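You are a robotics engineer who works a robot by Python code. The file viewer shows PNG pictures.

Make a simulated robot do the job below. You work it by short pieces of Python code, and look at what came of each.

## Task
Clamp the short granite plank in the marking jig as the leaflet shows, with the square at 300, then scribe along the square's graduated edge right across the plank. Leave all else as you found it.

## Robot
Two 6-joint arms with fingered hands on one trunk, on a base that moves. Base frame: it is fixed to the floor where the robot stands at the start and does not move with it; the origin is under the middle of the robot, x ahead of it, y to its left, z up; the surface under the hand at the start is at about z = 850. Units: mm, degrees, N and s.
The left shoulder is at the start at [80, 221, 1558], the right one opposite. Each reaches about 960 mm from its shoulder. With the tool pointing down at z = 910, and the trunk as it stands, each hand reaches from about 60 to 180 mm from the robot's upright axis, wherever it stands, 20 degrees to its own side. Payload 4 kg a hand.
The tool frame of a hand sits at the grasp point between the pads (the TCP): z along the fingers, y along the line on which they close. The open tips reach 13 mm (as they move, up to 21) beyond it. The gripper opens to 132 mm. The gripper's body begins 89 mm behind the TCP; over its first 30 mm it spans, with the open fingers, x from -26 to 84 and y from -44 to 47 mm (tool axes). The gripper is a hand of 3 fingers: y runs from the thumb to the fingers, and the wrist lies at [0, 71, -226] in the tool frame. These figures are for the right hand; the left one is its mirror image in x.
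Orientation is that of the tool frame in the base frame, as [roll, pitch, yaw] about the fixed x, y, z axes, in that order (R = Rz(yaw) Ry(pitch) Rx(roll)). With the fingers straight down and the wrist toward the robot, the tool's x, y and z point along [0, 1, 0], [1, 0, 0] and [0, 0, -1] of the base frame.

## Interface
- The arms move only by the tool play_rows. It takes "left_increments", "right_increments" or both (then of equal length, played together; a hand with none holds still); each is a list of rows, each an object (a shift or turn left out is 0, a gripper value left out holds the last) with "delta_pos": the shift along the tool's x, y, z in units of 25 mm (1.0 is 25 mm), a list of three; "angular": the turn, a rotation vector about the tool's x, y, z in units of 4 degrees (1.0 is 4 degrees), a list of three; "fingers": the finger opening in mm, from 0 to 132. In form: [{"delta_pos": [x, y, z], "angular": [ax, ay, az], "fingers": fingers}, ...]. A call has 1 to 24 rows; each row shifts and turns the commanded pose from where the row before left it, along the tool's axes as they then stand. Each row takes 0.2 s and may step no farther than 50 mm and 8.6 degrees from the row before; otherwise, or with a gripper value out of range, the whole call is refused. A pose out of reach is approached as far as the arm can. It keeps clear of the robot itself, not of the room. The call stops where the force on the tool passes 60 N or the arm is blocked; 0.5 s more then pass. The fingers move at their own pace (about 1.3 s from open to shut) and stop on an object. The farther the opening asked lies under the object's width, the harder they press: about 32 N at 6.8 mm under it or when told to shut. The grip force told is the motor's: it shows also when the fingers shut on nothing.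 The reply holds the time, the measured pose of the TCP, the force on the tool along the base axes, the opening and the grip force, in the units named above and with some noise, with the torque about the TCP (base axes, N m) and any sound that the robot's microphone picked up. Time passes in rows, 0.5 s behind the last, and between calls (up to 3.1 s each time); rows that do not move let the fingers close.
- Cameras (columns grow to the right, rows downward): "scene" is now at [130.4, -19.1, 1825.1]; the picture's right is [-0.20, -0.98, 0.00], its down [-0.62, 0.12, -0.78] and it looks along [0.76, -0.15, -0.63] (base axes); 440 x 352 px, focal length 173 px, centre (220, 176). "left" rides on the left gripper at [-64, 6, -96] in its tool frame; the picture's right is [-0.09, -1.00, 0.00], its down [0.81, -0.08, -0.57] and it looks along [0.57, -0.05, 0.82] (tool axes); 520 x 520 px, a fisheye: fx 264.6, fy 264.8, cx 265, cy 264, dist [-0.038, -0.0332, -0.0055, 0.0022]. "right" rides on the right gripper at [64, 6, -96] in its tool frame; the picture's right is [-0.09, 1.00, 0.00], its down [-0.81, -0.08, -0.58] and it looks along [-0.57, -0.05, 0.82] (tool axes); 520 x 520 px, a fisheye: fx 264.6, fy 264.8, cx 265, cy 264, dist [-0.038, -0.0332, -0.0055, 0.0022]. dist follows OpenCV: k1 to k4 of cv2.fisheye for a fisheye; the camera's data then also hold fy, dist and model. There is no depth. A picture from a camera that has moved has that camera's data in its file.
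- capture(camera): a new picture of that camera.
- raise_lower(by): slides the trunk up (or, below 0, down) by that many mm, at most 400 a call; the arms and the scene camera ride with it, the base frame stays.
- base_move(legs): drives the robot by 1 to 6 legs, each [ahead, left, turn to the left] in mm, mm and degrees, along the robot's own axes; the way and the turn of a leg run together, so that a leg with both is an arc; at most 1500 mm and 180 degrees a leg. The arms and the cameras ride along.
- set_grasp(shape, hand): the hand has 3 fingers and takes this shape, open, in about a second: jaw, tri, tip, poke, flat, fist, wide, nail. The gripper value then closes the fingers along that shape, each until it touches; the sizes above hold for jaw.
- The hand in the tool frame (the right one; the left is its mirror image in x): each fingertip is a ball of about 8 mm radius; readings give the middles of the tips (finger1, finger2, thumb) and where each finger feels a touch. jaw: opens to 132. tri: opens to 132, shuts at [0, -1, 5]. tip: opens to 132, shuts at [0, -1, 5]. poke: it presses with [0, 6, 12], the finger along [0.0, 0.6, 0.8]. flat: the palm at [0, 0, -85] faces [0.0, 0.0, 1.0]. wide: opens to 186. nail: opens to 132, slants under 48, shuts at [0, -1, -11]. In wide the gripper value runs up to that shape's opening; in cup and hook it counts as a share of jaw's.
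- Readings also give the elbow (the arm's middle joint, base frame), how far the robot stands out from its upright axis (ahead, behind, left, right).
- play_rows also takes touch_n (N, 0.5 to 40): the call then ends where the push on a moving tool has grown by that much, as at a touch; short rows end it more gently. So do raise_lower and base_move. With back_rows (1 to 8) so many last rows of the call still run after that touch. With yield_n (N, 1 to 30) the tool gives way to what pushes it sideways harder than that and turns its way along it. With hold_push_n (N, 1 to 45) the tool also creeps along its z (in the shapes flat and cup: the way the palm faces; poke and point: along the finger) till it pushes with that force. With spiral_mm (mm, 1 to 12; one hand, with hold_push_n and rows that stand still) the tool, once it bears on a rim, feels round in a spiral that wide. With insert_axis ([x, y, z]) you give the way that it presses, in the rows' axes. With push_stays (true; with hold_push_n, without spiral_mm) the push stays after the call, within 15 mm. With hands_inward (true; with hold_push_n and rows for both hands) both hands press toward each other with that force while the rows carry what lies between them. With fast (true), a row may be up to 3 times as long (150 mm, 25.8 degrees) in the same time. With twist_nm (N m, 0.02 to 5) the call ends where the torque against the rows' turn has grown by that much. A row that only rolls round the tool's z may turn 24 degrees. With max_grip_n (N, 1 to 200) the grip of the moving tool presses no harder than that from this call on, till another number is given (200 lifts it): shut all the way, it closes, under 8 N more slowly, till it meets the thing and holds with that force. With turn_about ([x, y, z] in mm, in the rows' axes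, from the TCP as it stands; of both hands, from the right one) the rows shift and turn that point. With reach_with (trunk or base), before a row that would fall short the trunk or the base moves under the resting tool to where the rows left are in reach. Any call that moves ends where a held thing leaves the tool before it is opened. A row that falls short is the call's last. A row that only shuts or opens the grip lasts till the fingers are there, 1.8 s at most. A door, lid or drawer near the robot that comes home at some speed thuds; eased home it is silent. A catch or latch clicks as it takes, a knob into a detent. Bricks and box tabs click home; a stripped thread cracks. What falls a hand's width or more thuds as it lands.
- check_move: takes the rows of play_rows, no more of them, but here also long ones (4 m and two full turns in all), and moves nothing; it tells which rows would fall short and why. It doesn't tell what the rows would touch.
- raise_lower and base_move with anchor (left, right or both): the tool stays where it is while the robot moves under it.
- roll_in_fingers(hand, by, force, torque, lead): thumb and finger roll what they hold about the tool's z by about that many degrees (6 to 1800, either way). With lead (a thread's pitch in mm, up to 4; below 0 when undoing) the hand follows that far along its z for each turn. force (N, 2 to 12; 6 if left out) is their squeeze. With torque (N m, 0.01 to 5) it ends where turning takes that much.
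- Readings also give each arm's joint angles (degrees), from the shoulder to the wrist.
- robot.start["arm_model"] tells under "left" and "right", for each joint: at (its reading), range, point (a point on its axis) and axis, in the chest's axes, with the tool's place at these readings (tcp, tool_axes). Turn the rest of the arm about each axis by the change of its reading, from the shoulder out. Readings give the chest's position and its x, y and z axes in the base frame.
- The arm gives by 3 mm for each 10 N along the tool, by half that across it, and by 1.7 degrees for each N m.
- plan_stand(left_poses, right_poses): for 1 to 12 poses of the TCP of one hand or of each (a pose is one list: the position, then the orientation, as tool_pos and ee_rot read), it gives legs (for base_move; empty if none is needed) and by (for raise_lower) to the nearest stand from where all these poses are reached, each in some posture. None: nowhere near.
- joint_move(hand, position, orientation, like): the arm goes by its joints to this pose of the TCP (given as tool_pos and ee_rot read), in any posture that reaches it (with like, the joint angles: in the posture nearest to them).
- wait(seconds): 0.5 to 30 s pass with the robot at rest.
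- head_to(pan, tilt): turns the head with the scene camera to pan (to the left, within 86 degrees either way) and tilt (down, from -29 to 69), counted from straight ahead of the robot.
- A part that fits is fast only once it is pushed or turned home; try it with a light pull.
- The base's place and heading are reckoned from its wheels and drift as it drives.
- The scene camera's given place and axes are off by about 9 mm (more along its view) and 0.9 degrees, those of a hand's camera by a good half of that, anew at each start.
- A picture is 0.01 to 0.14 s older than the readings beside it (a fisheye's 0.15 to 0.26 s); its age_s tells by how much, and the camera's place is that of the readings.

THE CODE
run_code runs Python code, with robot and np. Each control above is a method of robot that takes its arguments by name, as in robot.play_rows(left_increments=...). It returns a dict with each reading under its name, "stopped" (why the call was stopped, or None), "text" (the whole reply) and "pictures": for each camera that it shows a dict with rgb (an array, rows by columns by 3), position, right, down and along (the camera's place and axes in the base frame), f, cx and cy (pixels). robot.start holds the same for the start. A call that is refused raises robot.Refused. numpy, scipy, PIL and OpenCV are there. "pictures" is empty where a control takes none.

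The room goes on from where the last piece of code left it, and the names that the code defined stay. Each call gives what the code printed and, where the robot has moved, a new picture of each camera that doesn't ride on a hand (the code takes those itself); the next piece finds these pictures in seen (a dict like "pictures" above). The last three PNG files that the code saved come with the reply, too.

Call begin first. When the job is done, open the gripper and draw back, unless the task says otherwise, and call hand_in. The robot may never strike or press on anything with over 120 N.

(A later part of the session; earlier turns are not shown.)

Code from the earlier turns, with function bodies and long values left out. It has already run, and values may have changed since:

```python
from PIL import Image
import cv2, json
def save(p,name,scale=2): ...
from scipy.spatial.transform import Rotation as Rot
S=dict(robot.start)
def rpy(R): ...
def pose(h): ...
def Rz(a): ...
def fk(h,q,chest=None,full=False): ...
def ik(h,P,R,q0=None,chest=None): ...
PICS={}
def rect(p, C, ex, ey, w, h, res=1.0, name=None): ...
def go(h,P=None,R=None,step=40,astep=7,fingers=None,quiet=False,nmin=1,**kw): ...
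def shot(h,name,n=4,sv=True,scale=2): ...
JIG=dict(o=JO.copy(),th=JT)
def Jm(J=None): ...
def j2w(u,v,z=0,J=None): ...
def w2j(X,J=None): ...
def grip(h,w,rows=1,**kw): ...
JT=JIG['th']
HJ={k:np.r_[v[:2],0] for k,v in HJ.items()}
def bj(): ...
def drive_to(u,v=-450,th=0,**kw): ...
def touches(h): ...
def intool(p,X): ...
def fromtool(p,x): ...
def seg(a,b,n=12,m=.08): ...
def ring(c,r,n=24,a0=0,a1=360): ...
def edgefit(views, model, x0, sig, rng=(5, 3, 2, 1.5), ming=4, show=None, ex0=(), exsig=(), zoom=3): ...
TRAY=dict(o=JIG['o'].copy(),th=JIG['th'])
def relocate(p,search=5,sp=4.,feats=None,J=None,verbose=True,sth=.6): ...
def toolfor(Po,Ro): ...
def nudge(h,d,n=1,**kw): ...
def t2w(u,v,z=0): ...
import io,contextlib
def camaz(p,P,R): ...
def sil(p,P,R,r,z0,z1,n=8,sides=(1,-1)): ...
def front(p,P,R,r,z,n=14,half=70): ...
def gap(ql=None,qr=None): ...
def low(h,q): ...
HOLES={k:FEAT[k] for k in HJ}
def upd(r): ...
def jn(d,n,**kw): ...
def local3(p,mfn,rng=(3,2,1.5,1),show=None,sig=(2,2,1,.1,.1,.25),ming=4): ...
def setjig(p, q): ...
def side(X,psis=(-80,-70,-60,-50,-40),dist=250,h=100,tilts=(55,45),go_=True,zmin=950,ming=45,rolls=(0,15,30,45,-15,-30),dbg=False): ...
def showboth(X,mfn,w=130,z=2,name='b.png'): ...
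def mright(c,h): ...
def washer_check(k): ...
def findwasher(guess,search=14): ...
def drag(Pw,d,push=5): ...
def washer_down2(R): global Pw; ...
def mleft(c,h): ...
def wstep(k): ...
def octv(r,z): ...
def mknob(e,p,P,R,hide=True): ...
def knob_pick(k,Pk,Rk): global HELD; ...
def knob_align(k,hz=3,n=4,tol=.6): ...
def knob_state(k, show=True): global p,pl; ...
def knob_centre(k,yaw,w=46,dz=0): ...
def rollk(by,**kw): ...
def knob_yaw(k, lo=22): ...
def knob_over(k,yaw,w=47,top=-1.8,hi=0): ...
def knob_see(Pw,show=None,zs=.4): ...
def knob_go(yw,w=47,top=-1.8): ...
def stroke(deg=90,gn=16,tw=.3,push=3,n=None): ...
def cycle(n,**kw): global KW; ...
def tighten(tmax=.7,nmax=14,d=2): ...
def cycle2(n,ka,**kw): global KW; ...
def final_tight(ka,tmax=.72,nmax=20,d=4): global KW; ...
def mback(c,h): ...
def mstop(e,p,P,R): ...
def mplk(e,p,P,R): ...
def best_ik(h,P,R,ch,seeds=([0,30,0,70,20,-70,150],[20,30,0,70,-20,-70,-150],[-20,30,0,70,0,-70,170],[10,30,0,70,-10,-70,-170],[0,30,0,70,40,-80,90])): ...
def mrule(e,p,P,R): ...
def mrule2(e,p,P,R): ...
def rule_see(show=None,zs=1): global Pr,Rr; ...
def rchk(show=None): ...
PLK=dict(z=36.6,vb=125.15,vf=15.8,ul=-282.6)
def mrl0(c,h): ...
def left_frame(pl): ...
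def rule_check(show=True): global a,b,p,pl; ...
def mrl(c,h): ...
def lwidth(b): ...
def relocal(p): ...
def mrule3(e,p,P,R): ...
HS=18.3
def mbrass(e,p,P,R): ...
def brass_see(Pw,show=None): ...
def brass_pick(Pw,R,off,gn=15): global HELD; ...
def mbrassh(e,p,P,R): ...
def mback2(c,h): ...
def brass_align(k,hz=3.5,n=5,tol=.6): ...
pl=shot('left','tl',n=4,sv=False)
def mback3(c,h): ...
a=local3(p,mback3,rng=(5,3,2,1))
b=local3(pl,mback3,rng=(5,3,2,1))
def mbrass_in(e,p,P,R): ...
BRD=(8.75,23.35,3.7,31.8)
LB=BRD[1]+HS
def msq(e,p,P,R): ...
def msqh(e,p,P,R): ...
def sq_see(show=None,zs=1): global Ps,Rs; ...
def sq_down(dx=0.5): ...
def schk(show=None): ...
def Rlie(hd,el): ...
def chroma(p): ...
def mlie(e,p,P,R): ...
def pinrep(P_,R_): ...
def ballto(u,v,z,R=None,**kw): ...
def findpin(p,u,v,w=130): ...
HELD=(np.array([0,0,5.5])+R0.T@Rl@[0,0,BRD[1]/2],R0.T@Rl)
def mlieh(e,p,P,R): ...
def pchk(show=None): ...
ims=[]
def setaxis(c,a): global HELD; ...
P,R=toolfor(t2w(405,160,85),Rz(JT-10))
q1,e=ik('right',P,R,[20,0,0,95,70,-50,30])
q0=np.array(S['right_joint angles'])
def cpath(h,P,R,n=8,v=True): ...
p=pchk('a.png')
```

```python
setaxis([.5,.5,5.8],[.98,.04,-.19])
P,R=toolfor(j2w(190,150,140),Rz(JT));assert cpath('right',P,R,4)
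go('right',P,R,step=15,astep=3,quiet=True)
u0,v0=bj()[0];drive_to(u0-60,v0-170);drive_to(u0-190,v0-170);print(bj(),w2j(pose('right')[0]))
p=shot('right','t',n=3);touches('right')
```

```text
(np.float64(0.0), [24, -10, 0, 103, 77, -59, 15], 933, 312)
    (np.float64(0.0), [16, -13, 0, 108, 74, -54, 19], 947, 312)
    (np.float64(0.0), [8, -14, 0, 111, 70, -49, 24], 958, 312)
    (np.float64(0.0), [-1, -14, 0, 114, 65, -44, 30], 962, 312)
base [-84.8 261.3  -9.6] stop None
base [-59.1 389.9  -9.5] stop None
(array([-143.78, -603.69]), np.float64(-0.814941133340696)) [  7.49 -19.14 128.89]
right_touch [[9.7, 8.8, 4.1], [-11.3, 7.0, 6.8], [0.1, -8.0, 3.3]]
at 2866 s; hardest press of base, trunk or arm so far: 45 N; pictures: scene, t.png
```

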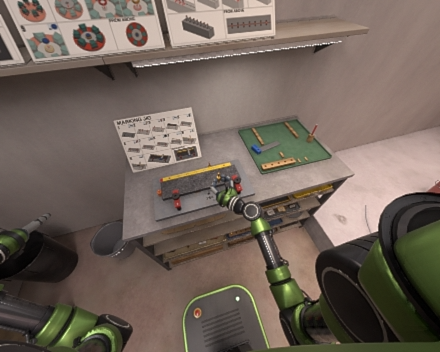

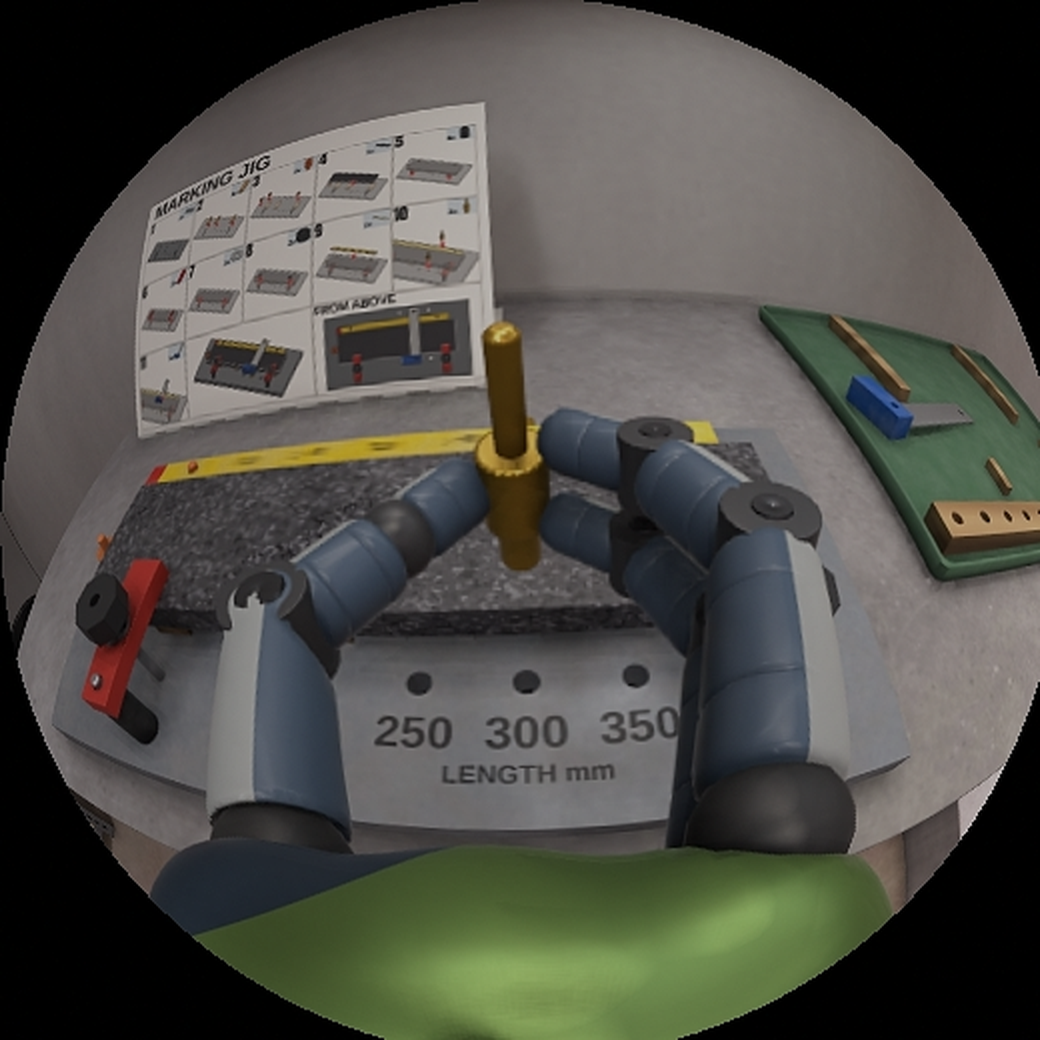

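```python
FH={k:HOLES[k] for k in ('F250','F300','F350')}
relocate(p,16,10,FH);relocate(p,4,3,FH)
P,R=toolfor(j2w(0,-4,75),Rz(JIG['th']));assert cpath('right',P,R,3)
go('right',P,R,step=10,astep=3,quiet=True,touch_n=4)
side(j2w(0,0,45),psis=(-90,-85,-95,-80),h=100,dist=250,zmin=958)
def mfront(c,h):
    z=PLK['z']
    o=[ring(HJ[k],6.15,16) for k in (('F250','F350') if h=='right' else ('F250','F300'))]
    if h=='left': o+=[seg((-190,-69.5,0),(-20,-69.5,0),30,.02),seg((-180,PLK['vf'],z),(-30,PLK['vf'],z),24,.02),seg((-120,149,33),(110,149,33),30,.02)]
    else: o+=[seg((-45,-69.5,0),(45,-69.5,0),20,.02),ring(HJ['F300'],6.15,8,200,340),seg((-160,149,33),(-30,149,33),20,.02)]
    return np.vstack(o)
p=shot('right','t',n=2,sv=False);pl=shot('left','tl',n=3,sv=False)
a=local3(p,mfront,rng=(5,3,2,1));b=local3(pl,mfront,rng=(8,5,3,2,1),sig=(4,4,2,.2,.2,.3));PICS['aL']=a;PICS['bL']=b;print(a['nfeat'],b['nfeat'],b['position'],w2j(pl['position']))
showboth((0,0,40),mfront,w=80,z=4)
```

```text
reloc ['F250', 'F300', 'F350'] [ 0.89 -1.72 -1.26  0.19] rms 0.10 {'o': array([516.84, 154.96, 872.45]), 'th': np.float64(-8.499561556911194)}
reloc ['F250', 'F300', 'F350'] [-0.   -0.01  0.01  0.02] rms 0.10 {'o': array([516.83, 154.95, 872.46]), 'th': np.float64(-8.47938543008271)}
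    (np.float64(0.0), [-1, -14, 0, 109, 69, -43, 25], 953, 312)
    (np.float64(0.0), [-1, -13, 0, 105, 72, -42, 20], 931, 312)
    (np.float64(0.0), [-2, -12, 0, 101, 76, -40, 15], 908, 312)
Traceback (most recent call last):
  File "code250", line 5, in <module>
    side(j2w(0,0,45),psis=(-90,-85,-95,-80),h=100,dist=250,zmin=958)
    ~~~~^^^^^^^^^^^^^^^^^^^^^^^^^^^^^^^^^^^^^^^^^^^^^^^^^^^^^^^^^^^^
  File "code112", line 44, in side
    raise RuntimeError('no side view')
RuntimeError: no side view
at 2869 s; hardest press of base, trunk or arm so far: 45 N; pictures: scene
```

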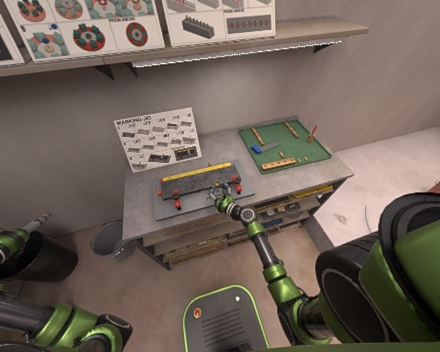

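```python
for h_,d_ in ((115,265),(130,280)):
  for psi in (-90,-80,-100):
    try: side(j2w(0,0,45),psis=(psi,),h=h_,dist=d_,zmin=958,go_=False,dbg=(psi==-90 and h_==115));print('ok',h_,d_,psi)
    except RuntimeError: print('no',h_,d_,psi)
```

```text
-90 55 45 [ -1.   1.   0. 109.  71. -56. 152.] 94 951 320
-90 45 45 [ -3.   2.   0. 110.  59. -60. 157.] 90 937 308
no 115 265 -90
no 115 265 -80
  side -100 55 30 [ -0.  11.   0.  99.  66. -63. 165.] gap 90 low 970 leaf 278
ok 115 265 -100
  side -90 55 45 [  1.   1.   0. 111.  71. -59. 154.] gap 111 low 966 leaf 330
ok 130 280 -90
  side -80 55 45 [ -5.  -8.   0. 121.  60. -46. 162.] gap 92 low 966 leaf 351
ok 130 280 -80
  side -100 55 30 [  2.  12.   0. 101.  66. -65. 167.] gap 109 low 985 leaf 285
ok 130 280 -100
at 2869 s; hardest press of base, trunk or arm so far: 45 N; pictures: none, as the robot has not moved
```

```python
side(j2w(0,0,45),psis=(-100,),h=115,dist=265,zmin=958)
def mfront(c,h):
    z=PLK['z']
    o=[ring(HJ[k],6.15,16) for k in (('F250','F350') if h=='right' else ('F250','F300'))]
    if h=='left': o+=[seg((-190,-69.5,0),(-20,-69.5,0),30,.02),seg((-180,PLK['vf'],z),(-30,PLK['vf'],z),24,.02),seg((-120,149,33),(110,149,33),30,.02)]
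    else: o+=[seg((-45,-69.5,0),(45,-69.5,0),20,.02),ring(HJ['F300'],6.15,8,200,340),seg((-160,149,33),(-30,149,33),20,.02)]
    return np.vstack(o)
p=shot('right','t',n=2,sv=True);pl=shot('left','tl',n=3,sv=True)
a=local3(p,mfront,rng=(5,3,2,1));b=local3(pl,mfront,rng=(8,5,3,2,1),sig=(4,4,2,.2,.2,.3));PICS['aL']=a;PICS['bL']=b;print(a['nfeat'],b['nfeat'],b['position'],w2j(pl['position']))
showboth((0,0,40),mfront,w=80,z=4)
```

```text
side -100 55 30 [ -0.  11.   0.  99.  66. -63. 165.] gap 90 low 970 leaf 278
60 inl 59 98 inl 79 [-249.8     7.36  166.51] [-250.38    4.36  167.54]
at 2877 s; hardest press of base, trunk or arm so far: 45 N; pictures: scene, t.png, tl.png, b.png
```

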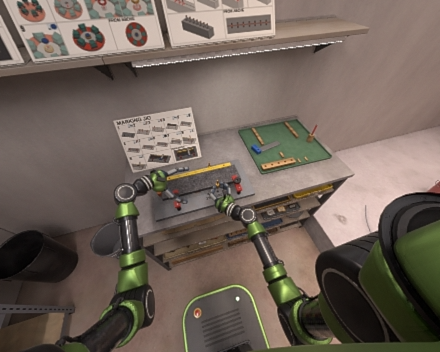

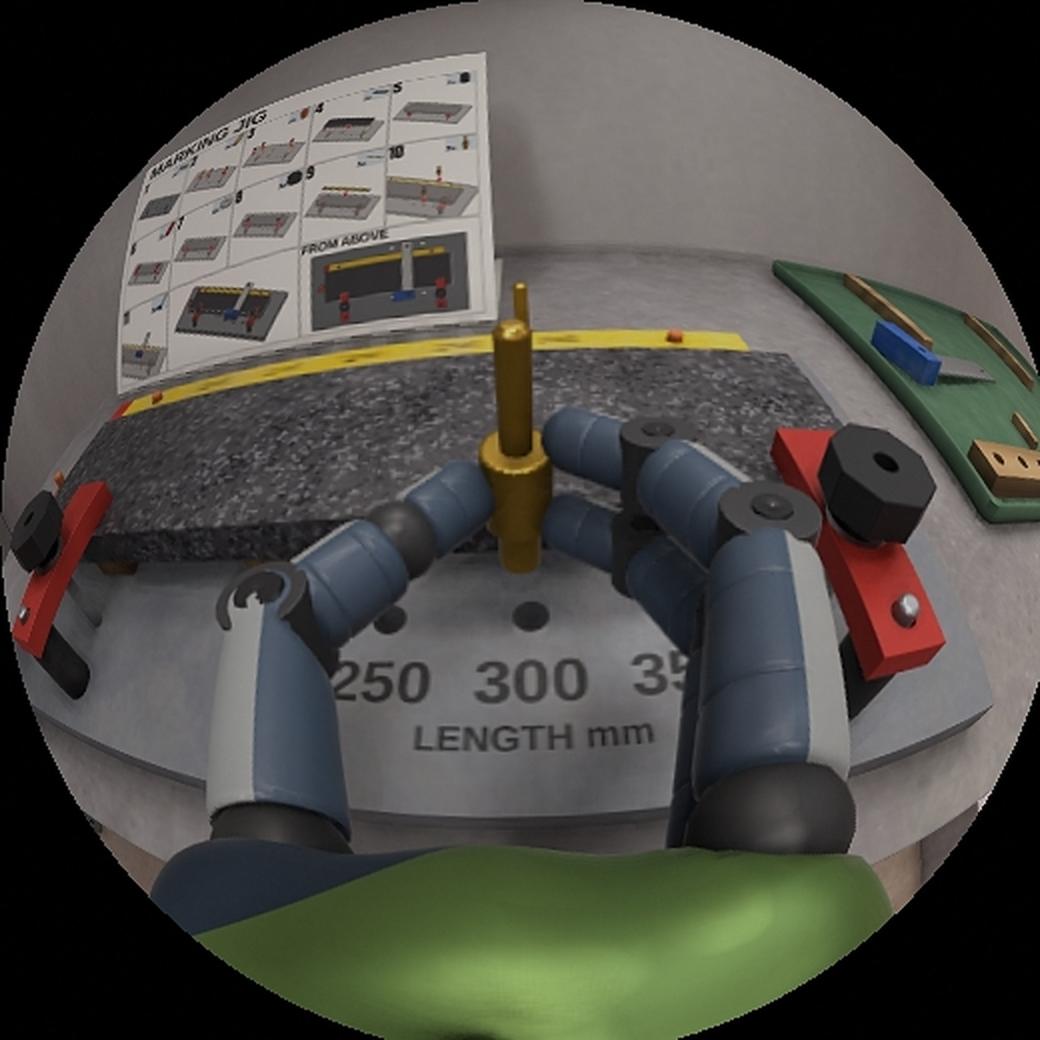

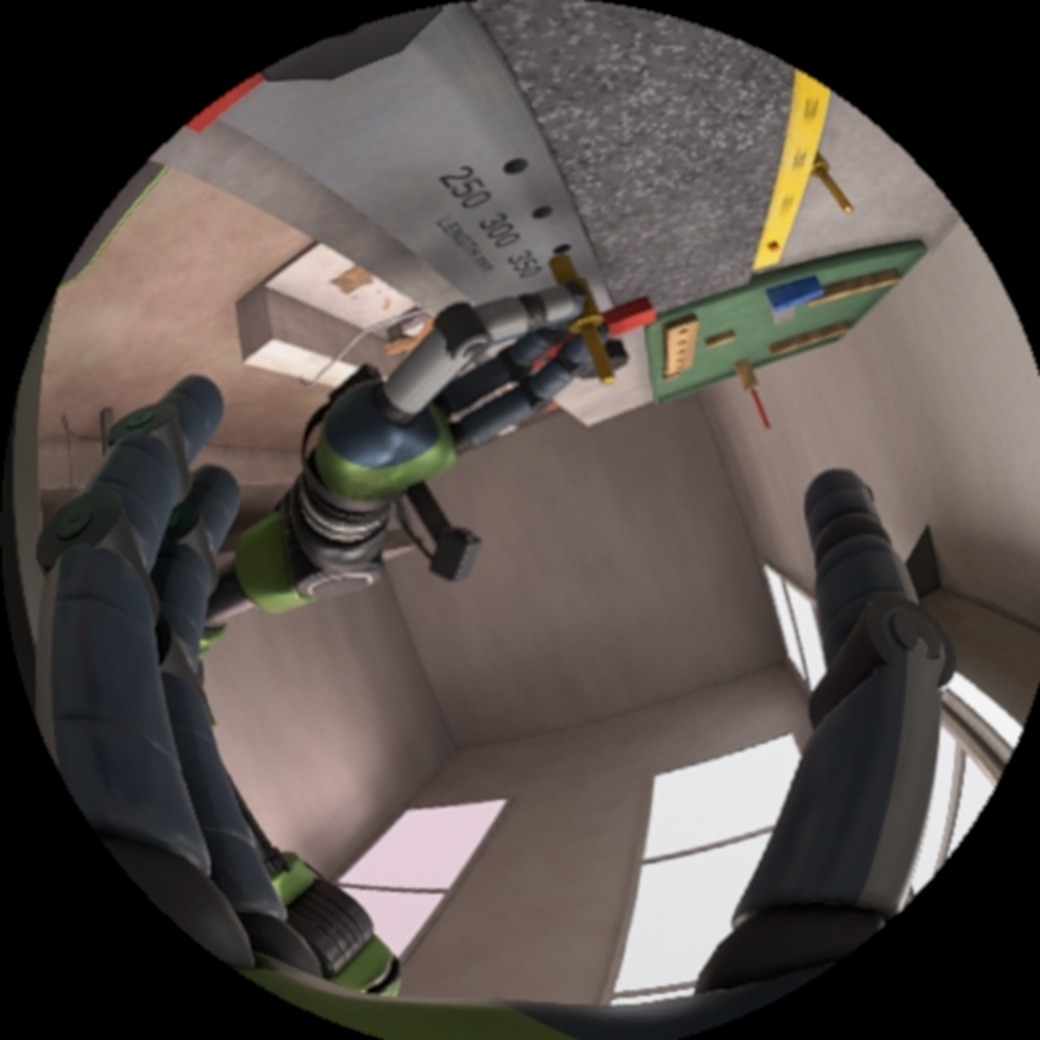

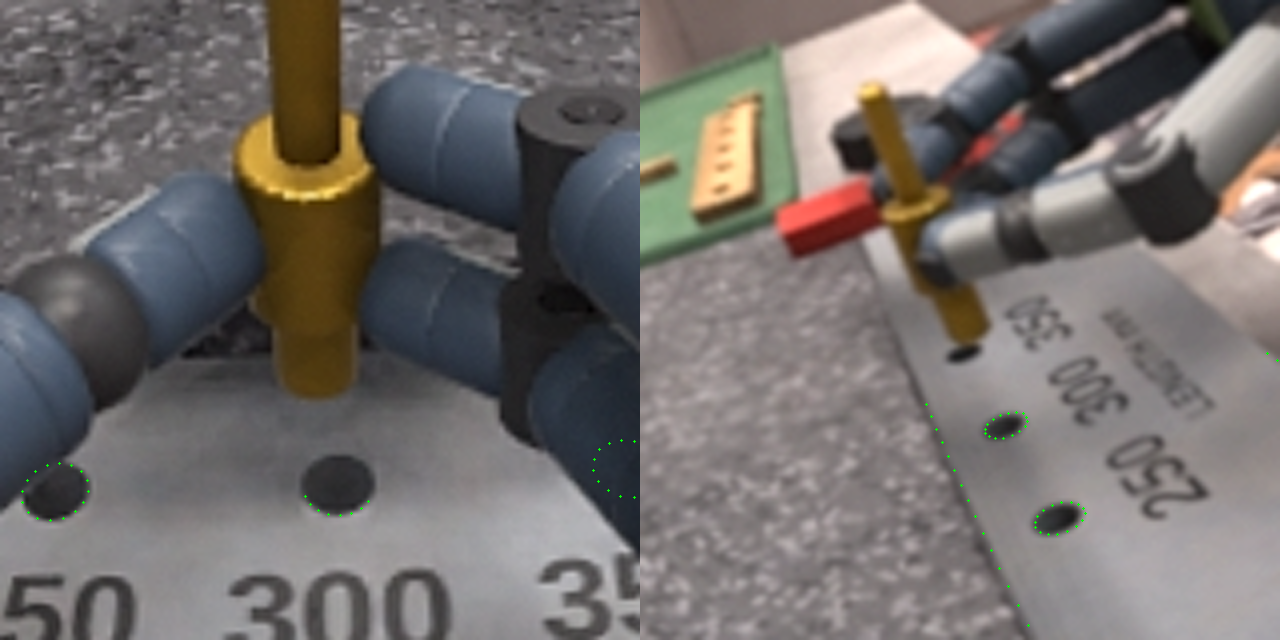

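```python
def mfront(c,h):
    z=PLK['z']
    if h=='left': o=[ring(HJ[k],6.15,16) for k in ('F250','F300')]+[seg((-190,-69.5,0),(-20,-69.5,0),30,.02),seg((-180,PLK['vf'],z),(-30,PLK['vf'],z),24,.02),seg((-120,149,33),(110,149,33),30,.02)]
    else: o=[seg((-45,-69.5,0),(45,-69.5,0),20,.02),ring(HJ['F300'],6.15,16,170,370),seg((-160,149,33),(-30,149,33),20,.02),seg((20,149,33),(65,149,33),10,.02),seg((-190,PLK['vf'],z),(-90,PLK['vf'],z),12,.02)]
    return np.vstack(o)
def mlieh(e,p,P,R):
    r,H,rt,hp=BRD;az=camaz(p,P,R)[0];K=np.kron(np.eye(2),Rz(az+90).T)
    o=[sil(p,P,R,5.9,-H-7,-H-HS+2,10),sil(p,P,R,rt,10,hp-4,14),front(p,P,R,5.6,-LB,6,40),seg((-1,0,hp),(1,0,hp),3)@K+np.r_[-2.5*np.cos(np.radians(az)),-2.5*np.sin(np.radians(az)),0,0,0,0]]
    if p['hand']=='right': o+=[ring((0,0,0),r,5,az+110,az+145),ring((0,0,-H),r,3,az-75,az-50)]
    return np.vstack(o)
def pin_both(shoot=True,sig=(1.5,1.5,1.5,2,2,.01),rng=(4,3,2,1)):
    global p,pl,a,b,HELD
    if shoot: p=shot('right','t',n=2,sv=False);pl=shot('left','tl',n=3,sv=False)
    a=local3(p,mfront,rng=(5,3,2,1));setjig(p,a);b=local3(pl,mfront,rng=(8,5,3,2,1),sig=(4,4,2,.2,.2,.3));PICS['aL']=a;PICS['bL']=b
    with contextlib.redirect_stdout(io.StringIO()) as o: P,R,e=edgefit([chroma(a),chroma(b)],mlieh,(fromtool(a,HELD[0]),a['tool'][1]@HELD[1]),sig,rng=rng,ming=4,show='a.png',zoom=5)
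    HELD=(intool(a,P),a['tool'][1].T@R);tip=P-R[:,2]*LB
    print(a['nfeat'],'/',b['nfeat'],o.getvalue().split(' x ')[0],'| tip',tip,'lean',R[:2,2]*57.3,'| centre',HELD[0]-HELD[1][:,2]*BRD[1]/2,'axis',HELD[1][:,2])
    return tip,R
tip,R_=pin_both(False,sig=(2,2,2,5,5,.01),rng=(7,5,3,2,1));showboth((0,0,40),mfront,w=80,z=4)
```

```text
76 inl 71 / 98 inl 79 fit n 92 inl 68 | tip [-0.57 -3.06 34.37] lean [1.49 0.83] | centre [1.44 0.93 6.64] axis [ 0.98  0.06 -0.19]
at 2877 s; hardest press of base, trunk or arm so far: 45 N; pictures: a.png, b.png
```

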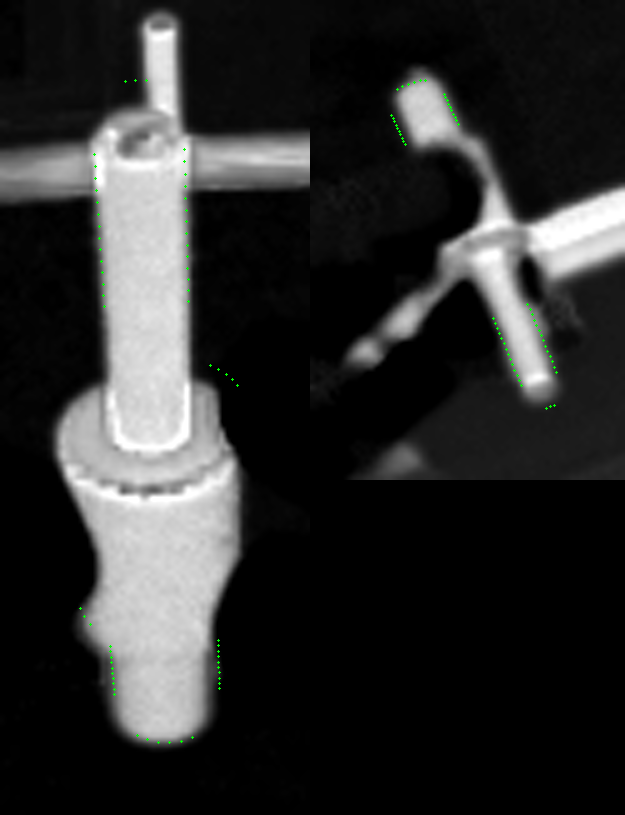

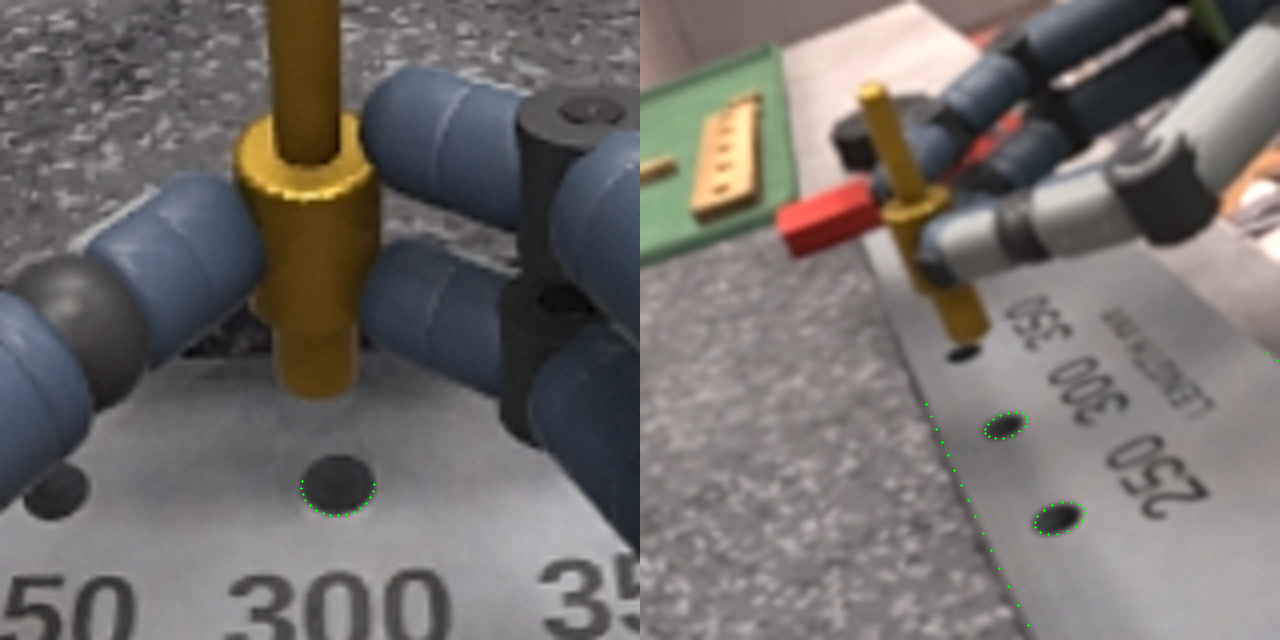

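```python
SH=(5.8,18.5,31.8)
def mlieh(e,p,P,R):
    r,H,rt,hp=BRD;rs,hs,hp=e if len(e) else SH;az=camaz(p,P,R)[0]
    o=[sil(p,P,R,rs,-H-8,-H-hs+3,10),sil(p,P,R,rt,10,hp-4,14),front(p,P,R,rs-.8,-H-hs,6,40),ring((0,0,hp-.8),rt-.7,4,az+150,az+220)]
    if p['hand']=='right': o+=[ring((0,0,0),r-.2,5,az-130,az-90),ring((0,0,0),r-.2,5,az+90,az+115),front(p,P,R,r,-H,6,35)]
    return np.vstack(o)
P0=fromtool(a,HELD[0]);R0=a['tool'][1]@HELD[1]
P,R,e=edgefit([a,b],mlieh,(P0-[0,0,2.5],R0),(2,2,2,3,3,.01),rng=(4,3,2,1),ming=2.5,ex0=SH,exsig=(.3,1,1),show='a.png',zoom=6);print(P-R[:,2]*(BRD[1]+e[1]),R[:2,2]*57.3,e)
```

```text
fit n 114 inl 77 x [ 0.34  0.23 -0.68  1.01 -1.55 -0.    6.08 17.52 30.85] sd [0.06 0.03 0.19 0.06 0.14 0.01 0.04 0.22 0.21]
[-1.51 -1.61 32.  ] [ 2.49 -0.72] [ 6.08 17.52 30.85]
at 2877 s; hardest press of base, trunk or arm so far: 45 N; pictures: a.png
```

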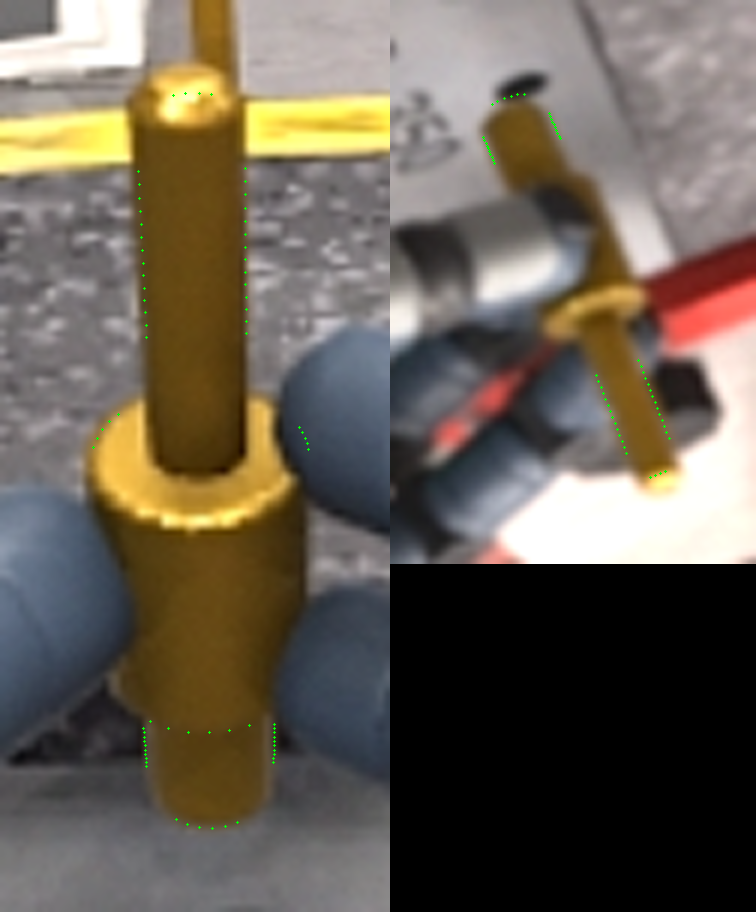

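```python
def mlieh(e,p,P,R):
    r,H,rt,hp=BRD;rs,rt,rs2,rt2=e if len(e) else (5.9,3.7,5.7,3.5);az=camaz(p,P,R)[0]
    if p['hand']=='right': return np.vstack([sil(p,P,R,rs,-H-9,-H-HS+3,10),sil(p,P,R,rt,10,hp-9,14)])
    return np.vstack([sil(p,P,R,rs2,-H-9,-H-HS+3,10),sil(p,P,R,rt2,14,hp-4,14),front(p,P,R,rs2-1,-LB+.3,6,35)])
def pin_both(shoot=True,sig=(1.5,1.5,1.5,2,2,.01),rng=(4,3,2,1)):
    global p,pl,a,b,HELD
    if shoot: p=shot('right','t',n=2,sv=False);pl=shot('left','tl',n=3,sv=False)
    a=local3(p,mfront,rng=(5,3,2,1));setjig(p,a);b=local3(pl,mfront,rng=(8,5,3,2,1),sig=(4,4,2,.2,.2,.3));PICS['aL']=a;PICS['bL']=b
    with contextlib.redirect_stdout(io.StringIO()) as o: P,R,e=edgefit([chroma(a),chroma(b)],mlieh,(fromtool(a,HELD[0]),a['tool'][1]@HELD[1]),sig,rng=rng,ming=4,show='a.png',zoom=5,ex0=(5.9,3.7,5.7,3.5),exsig=(.3,.3,.4,.4))
    HELD=(intool(a,P),a['tool'][1].T@R);tip=P-R[:,2]*LB
    print(a['nfeat'],'/',b['nfeat'],o.getvalue().split(' x ')[0],'| tip',tip,'lean',R[:2,2]*57.3,'| centre',HELD[0]-HELD[1][:,2]*BRD[1]/2,'axis',HELD[1][:,2],e)
    return tip,R
tip,R_=pin_both(False,sig=(2,2,2,5,5,.01),rng=(5,3,2,1))
def upright_at(T_):
    P0,R0=pose('right');ax=R0@HELD[1][:,2];rv=np.cross(ax,[0,0,1.]);R=Rot.from_rotvec(rv).as_matrix()@R0
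    return j2w(*T_)+[0,0,LB]-R@HELD[0],R
go('right',*upright_at((0,-1,12)),step=5,astep=1,touch_n=3)
tip,R_=pin_both();showboth((0,0,20),mfront,w=60,z=5)
```

```text
76 inl 71 / 98 inl 79 fit n 97 inl 97 | tip [-1.45 -1.85 33.47] lean [ 2.31 -0.59] | centre [0.67 0.47 7.27] axis [ 0.97  0.08 -0.21] [5.14 3.77 4.84 3.15]
right t 2878.0 pos [507.8, 156.9, 915.1] rot [158.4, -77.1, 12.6] F [-0.4, -0.5, -0.7] T [-0.02, 0.0, 0.02] w 14.0 gf 19.6 q [-3, -12, 0, 99, 75, -39, 14] 
71 inl 53 / 95 inl 78 fit n 96 inl 93 | tip [-0.19 -0.13 11.76] lean [-1.68  0.98] | centre [-1.89  0.07  7.75] axis [ 0.97  0.07 -0.22] [5.42 3.65 4.56 4.04]
at 2881 s; hardest press of base, trunk or arm so far: 45 N; pictures: scene, a.png, b.png
```

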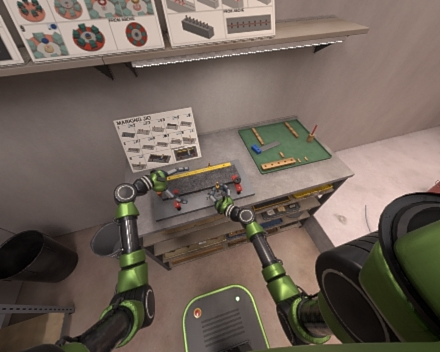

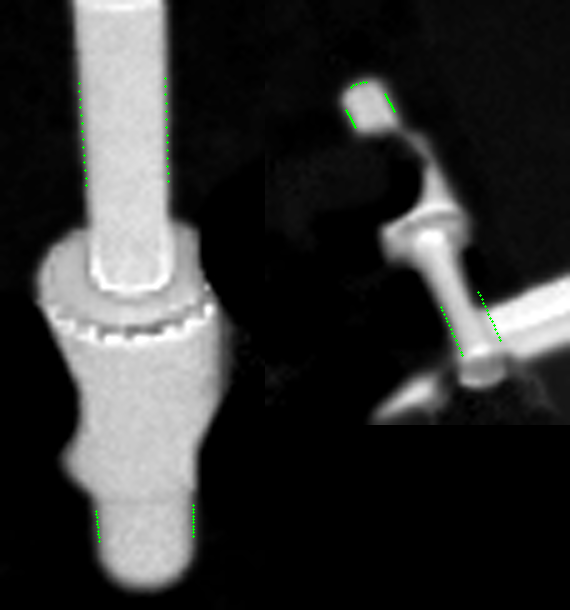

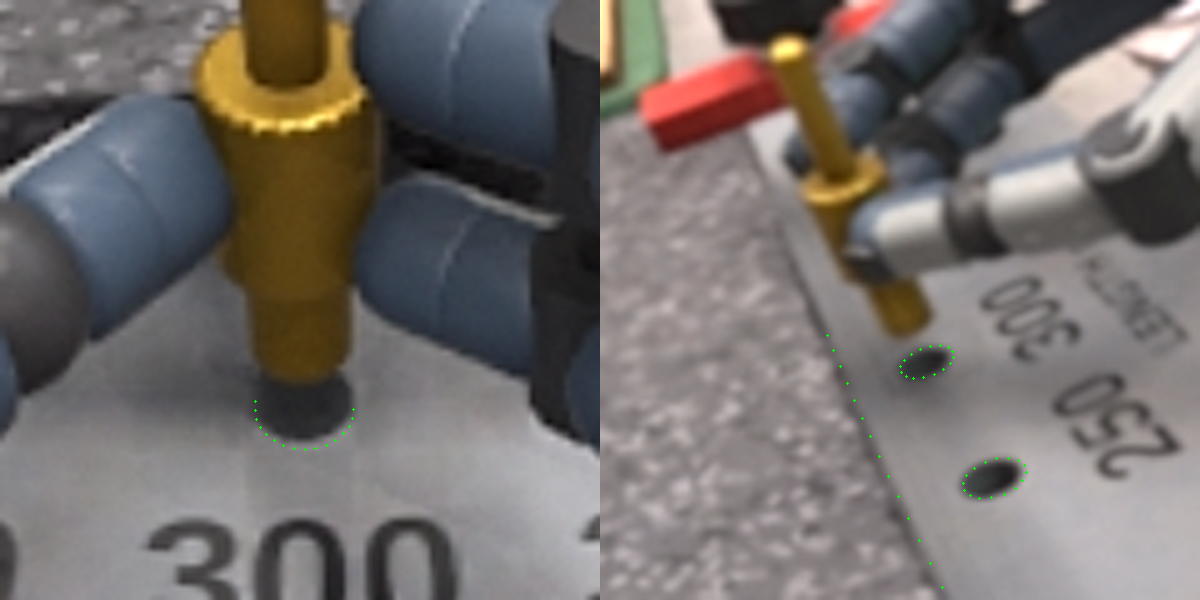

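```python
def mfront(c,h):
    z=PLK['z']
    if h=='left': o=[ring(HJ[k],6.15,16) for k in ('F250',)]+[ring(HJ['F300'],6.15,10,100,260),seg((-190,-69.5,0),(-20,-69.5,0),30,.02),seg((-180,PLK['vf'],z),(-30,PLK['vf'],z),24,.02),seg((-120,149,33),(110,149,33),30,.02)]
    else: o=[seg((-45,-69.5,0),(45,-69.5,0),20,.02),ring(HJ['F300'],6.15,24,190,350),seg((-160,149,33),(-30,149,33),10,.02),seg((20,149,33),(65,149,33),5,.02)]
    return np.vstack(o)
P0,R0=pose('right');Tw=P0+R0@(HELD[0]-HELD[1][:,2]*LB);dR=Rot.from_rotvec(Jm()@np.array([.4,.9,0]),degrees=True).as_matrix()
go('right',Tw+dR@(P0-Tw)+[0,0,-8],dR@R0,step=2.5,astep=1,touch_n=3)
tip,R_=pin_both();showboth((0,0,20),mfront,w=60,z=5)
```

```text
right t 2881.8 pos [506.9, 154.8, 908.6] rot [161.9, -77.3, 9.3] F [-0.5, -0.1, -0.8] T [-0.02, -0.02, 0.01] w 14.4 gf 20.3 q [-2, -12, 0, 97, 77, -39, 11] 
56 inl 53 / 93 inl 84 fit n 102 inl 102 | tip [ 0.83 -1.73  3.44] lean [-0.57 -1.74] | centre [ 1.14 -0.01  5.24] axis [ 0.98  0.06 -0.18] [5.23 3.65 4.6  2.91]
at 2884 s; hardest press of base, trunk or arm so far: 45 N; pictures: scene, a.png, b.png
```

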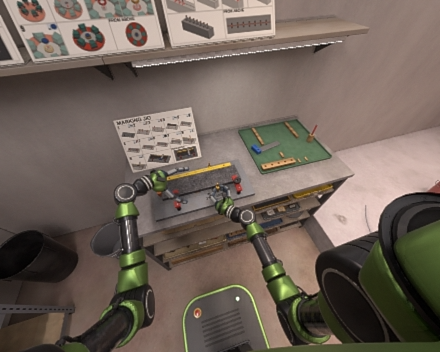

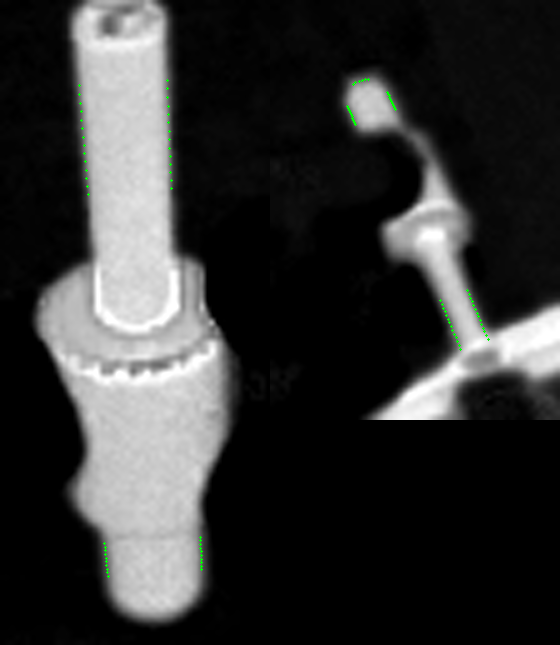

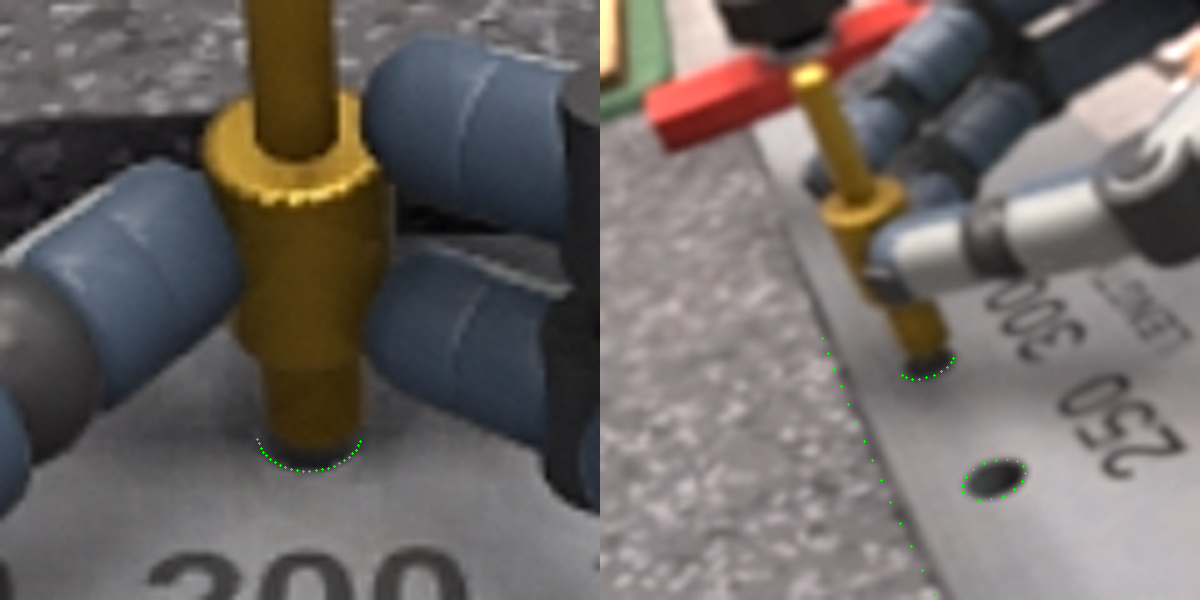

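```python
def vview(q,ex,C,w=40,h=70,res=.1,marks=(0,)):
    im=rect(q,np.array(C,float),ex,[0,0,1],w,h,res);im=np.ascontiguousarray(np.clip(im*1.6,0,255).astype(np.uint8))
    for m in (-6.15,0,6.15): c=int((w/2+m)/res);cv2.line(im,(c,0),(c,im.shape[0]),(0,255,255),1)
    r_=int((C[2]+h/2)/res);cv2.line(im,(0,r_),(im.shape[1],r_),(0,255,255),1);return im
Image.fromarray(np.hstack([vview(a,[1,0,0],(0,0,32),h=90),vview(b,[0,-1,0],(0,0,32),h=90)])).save('a.png')
```

```text
at 2884 s; hardest press of base, trunk or arm so far: 45 N; pictures: a.png
```

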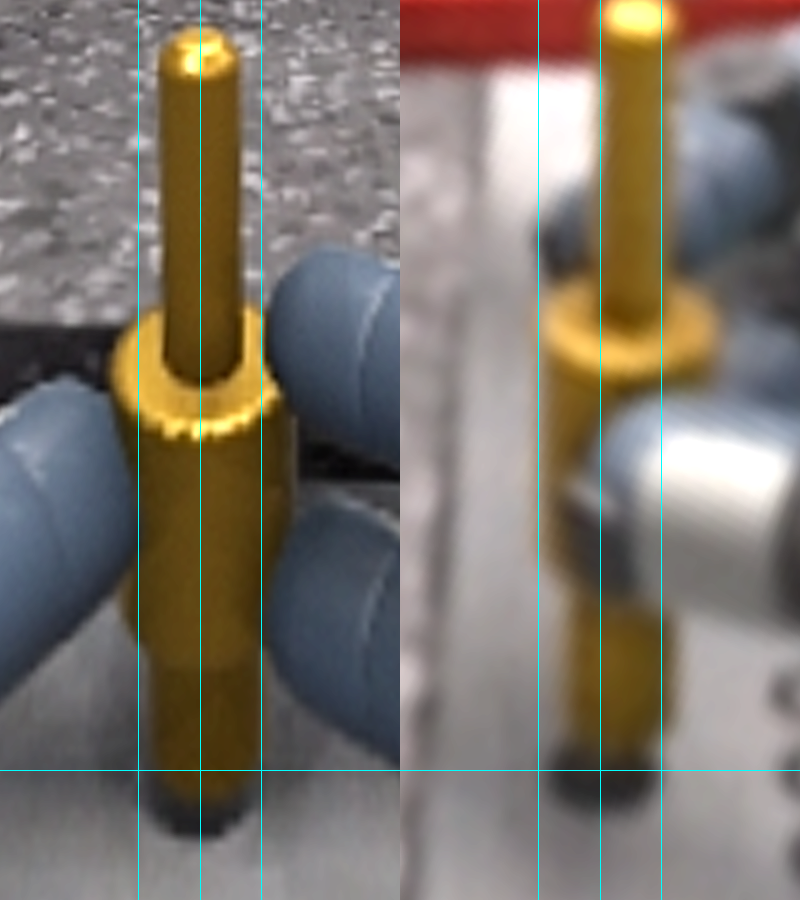

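```python
def pin_corr(tip,lean,dz=0):
    P0,R0=pose('right');Tw=P0+R0@(HELD[0]-HELD[1][:,2]*LB);dR=Rot.from_rotvec(Jm()@np.array([lean[1],-lean[0],0]),degrees=True).as_matrix()
    go('right',Tw+dR@(P0-Tw)+Jm()@np.array([-tip[0],-tip[1],dz]),dR@R0,step=2.5,astep=1,touch_n=3,quiet=True)
def vv(): Image.fromarray(np.hstack([vview(a,[1,0,0],(0,0,32),h=90),vview(b,[0,-1,0],(0,0,32),h=90)])).save('b.png')
pin_corr(tip,R_[:2,2]*57.3,.5)
for i in range(4):
    tip,R_=pin_both()
    if np.linalg.norm(tip[:2])<.7: break
    nudge('right',Jm()@np.array([-tip[0],-tip[1],3-tip[2]]),1,quiet=True)
vv()
if np.linalg.norm(tip[:2])<.8:
    jn([0,0,-tip[2]-7],8,touch_n=3);touches('right');tip,R_=pin_both();vv()
```

```text
58 inl 56 / 92 inl 72 fit n 100 inl 100 | tip [-0.77  0.42  4.51] lean [0.16 0.75] | centre [-0.02 -0.15  6.48] axis [ 0.97  0.06 -0.23] [5.38 3.62 4.62 2.94]
54 inl 49 / 93 inl 71 fit n 101 inl 100 | tip [0.56 0.57 1.91] lean [ 0.7 -0.1] | centre [ 0.53 -0.12  6.49] axis [ 0.97  0.06 -0.24] [5.39 3.63 4.54 2.9 ]
56 inl 54 / 94 inl 70 fit n 102 inl 102 | tip [0.25 1.22 3.87] lean [-1.05 -1.15] | centre [ 0.22 -0.95  6.66] axis [ 0.96  0.04 -0.26] [5.36 3.62 4.6  2.91]
55 inl 53 / 90 inl 75 fit n 102 inl 100 | tip [-0.22  0.4   3.01] lean [-0.38 -1.23] | centre [ 0.38 -0.66  6.74] axis [ 0.96  0.04 -0.26] [5.36 3.64 4.61 2.95]
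moved [0, 0, np.float64(-10.014707538758756)]  at [ 0.67 -7.17 23.66] F [ 0.68  1.52 -1.15] T [0.01 0.01 0.  ]
right_touch [[9.9, 8.7, 4.6], [-10.6, 7.0, 7.4], [0.0, -9.6, 4.1]]
50 inl 45 / 92 inl 71 fit n 94 inl 93 | tip [ 0.17  1.04 -6.81] lean [-1.43 -2.46] | centre [ 0.44 -0.54  6.96] axis [ 0.96  0.05 -0.29] [5.28 3.65 4.18 2.93]
at 2903 s; hardest press of base, trunk or arm so far: 45 N; pictures: scene, a.png, b.png
```

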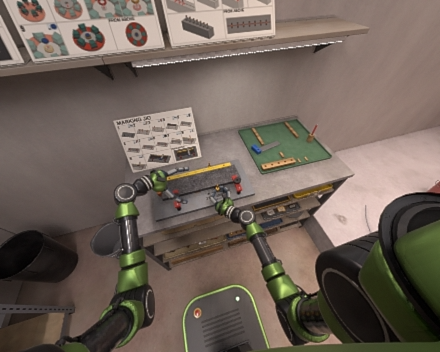

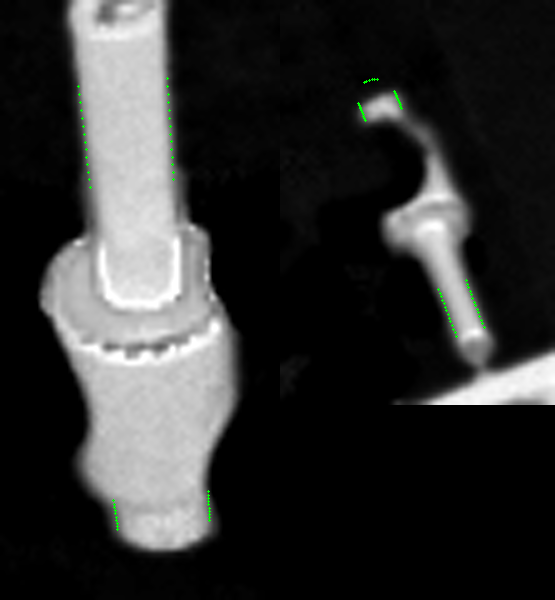

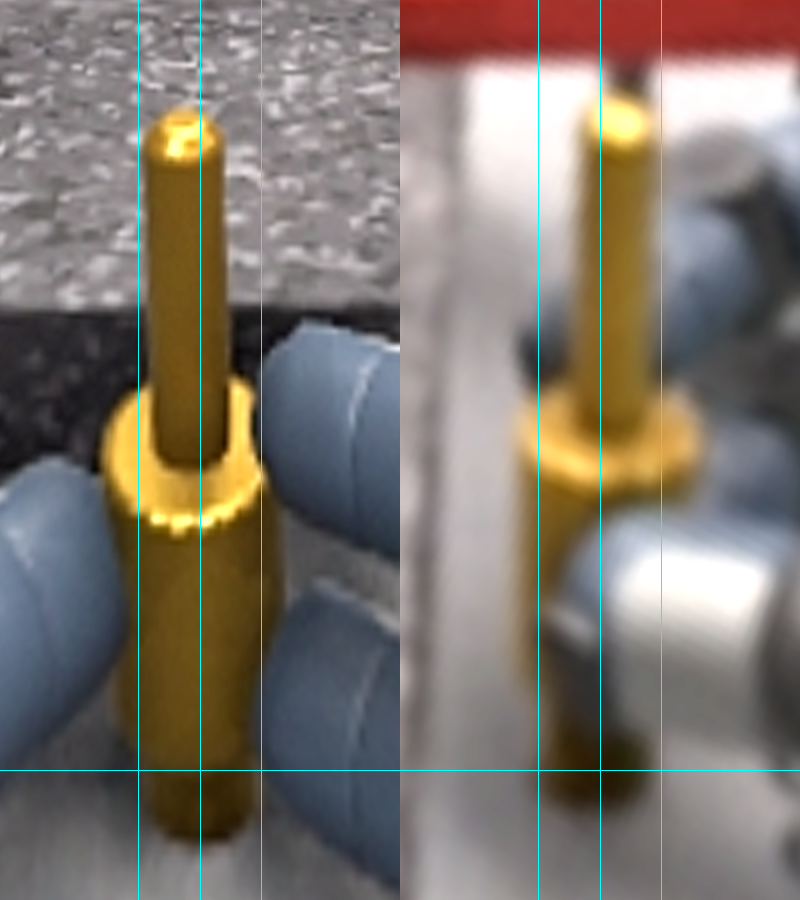

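```python
jn([.4,.6,-4.5],5,touch_n=3);touches('right')
grip('right',24);upd(robot.wait(seconds=.5))
p=shot('right','t',n=2,sv=False);pl=shot('left','tl',n=3,sv=False)
a=local3(p,mfront,rng=(5,3,2,1));b=local3(pl,mfront,rng=(8,5,3,2,1),sig=(4,4,2,.2,.2,.3));vv()
```

```text
moved [0.4, 0.6, -4.5]  at [ 0.8  -5.09 20.65] F [-0.44  0.24 -0.3 ] T [0.   0.06 0.01]
right_touch [[9.9, 8.8, 3.9], [-11.6, 7.2, 5.9], [-0.2, -7.5, 4.1]]
right t 2906.9 pos [508.9, 154.2, 893.2] rot [167.8, -76.2, 3.5] F [0.4, -0.3, -0.9] T [0.02, 0.0, -0.01] w 24.7 gf 0.2 q [-2, -11, 0, 95, 79, -39, 11]
at 2910 s; hardest press of base, trunk or arm so far: 45 N; pictures: scene, b.png
```

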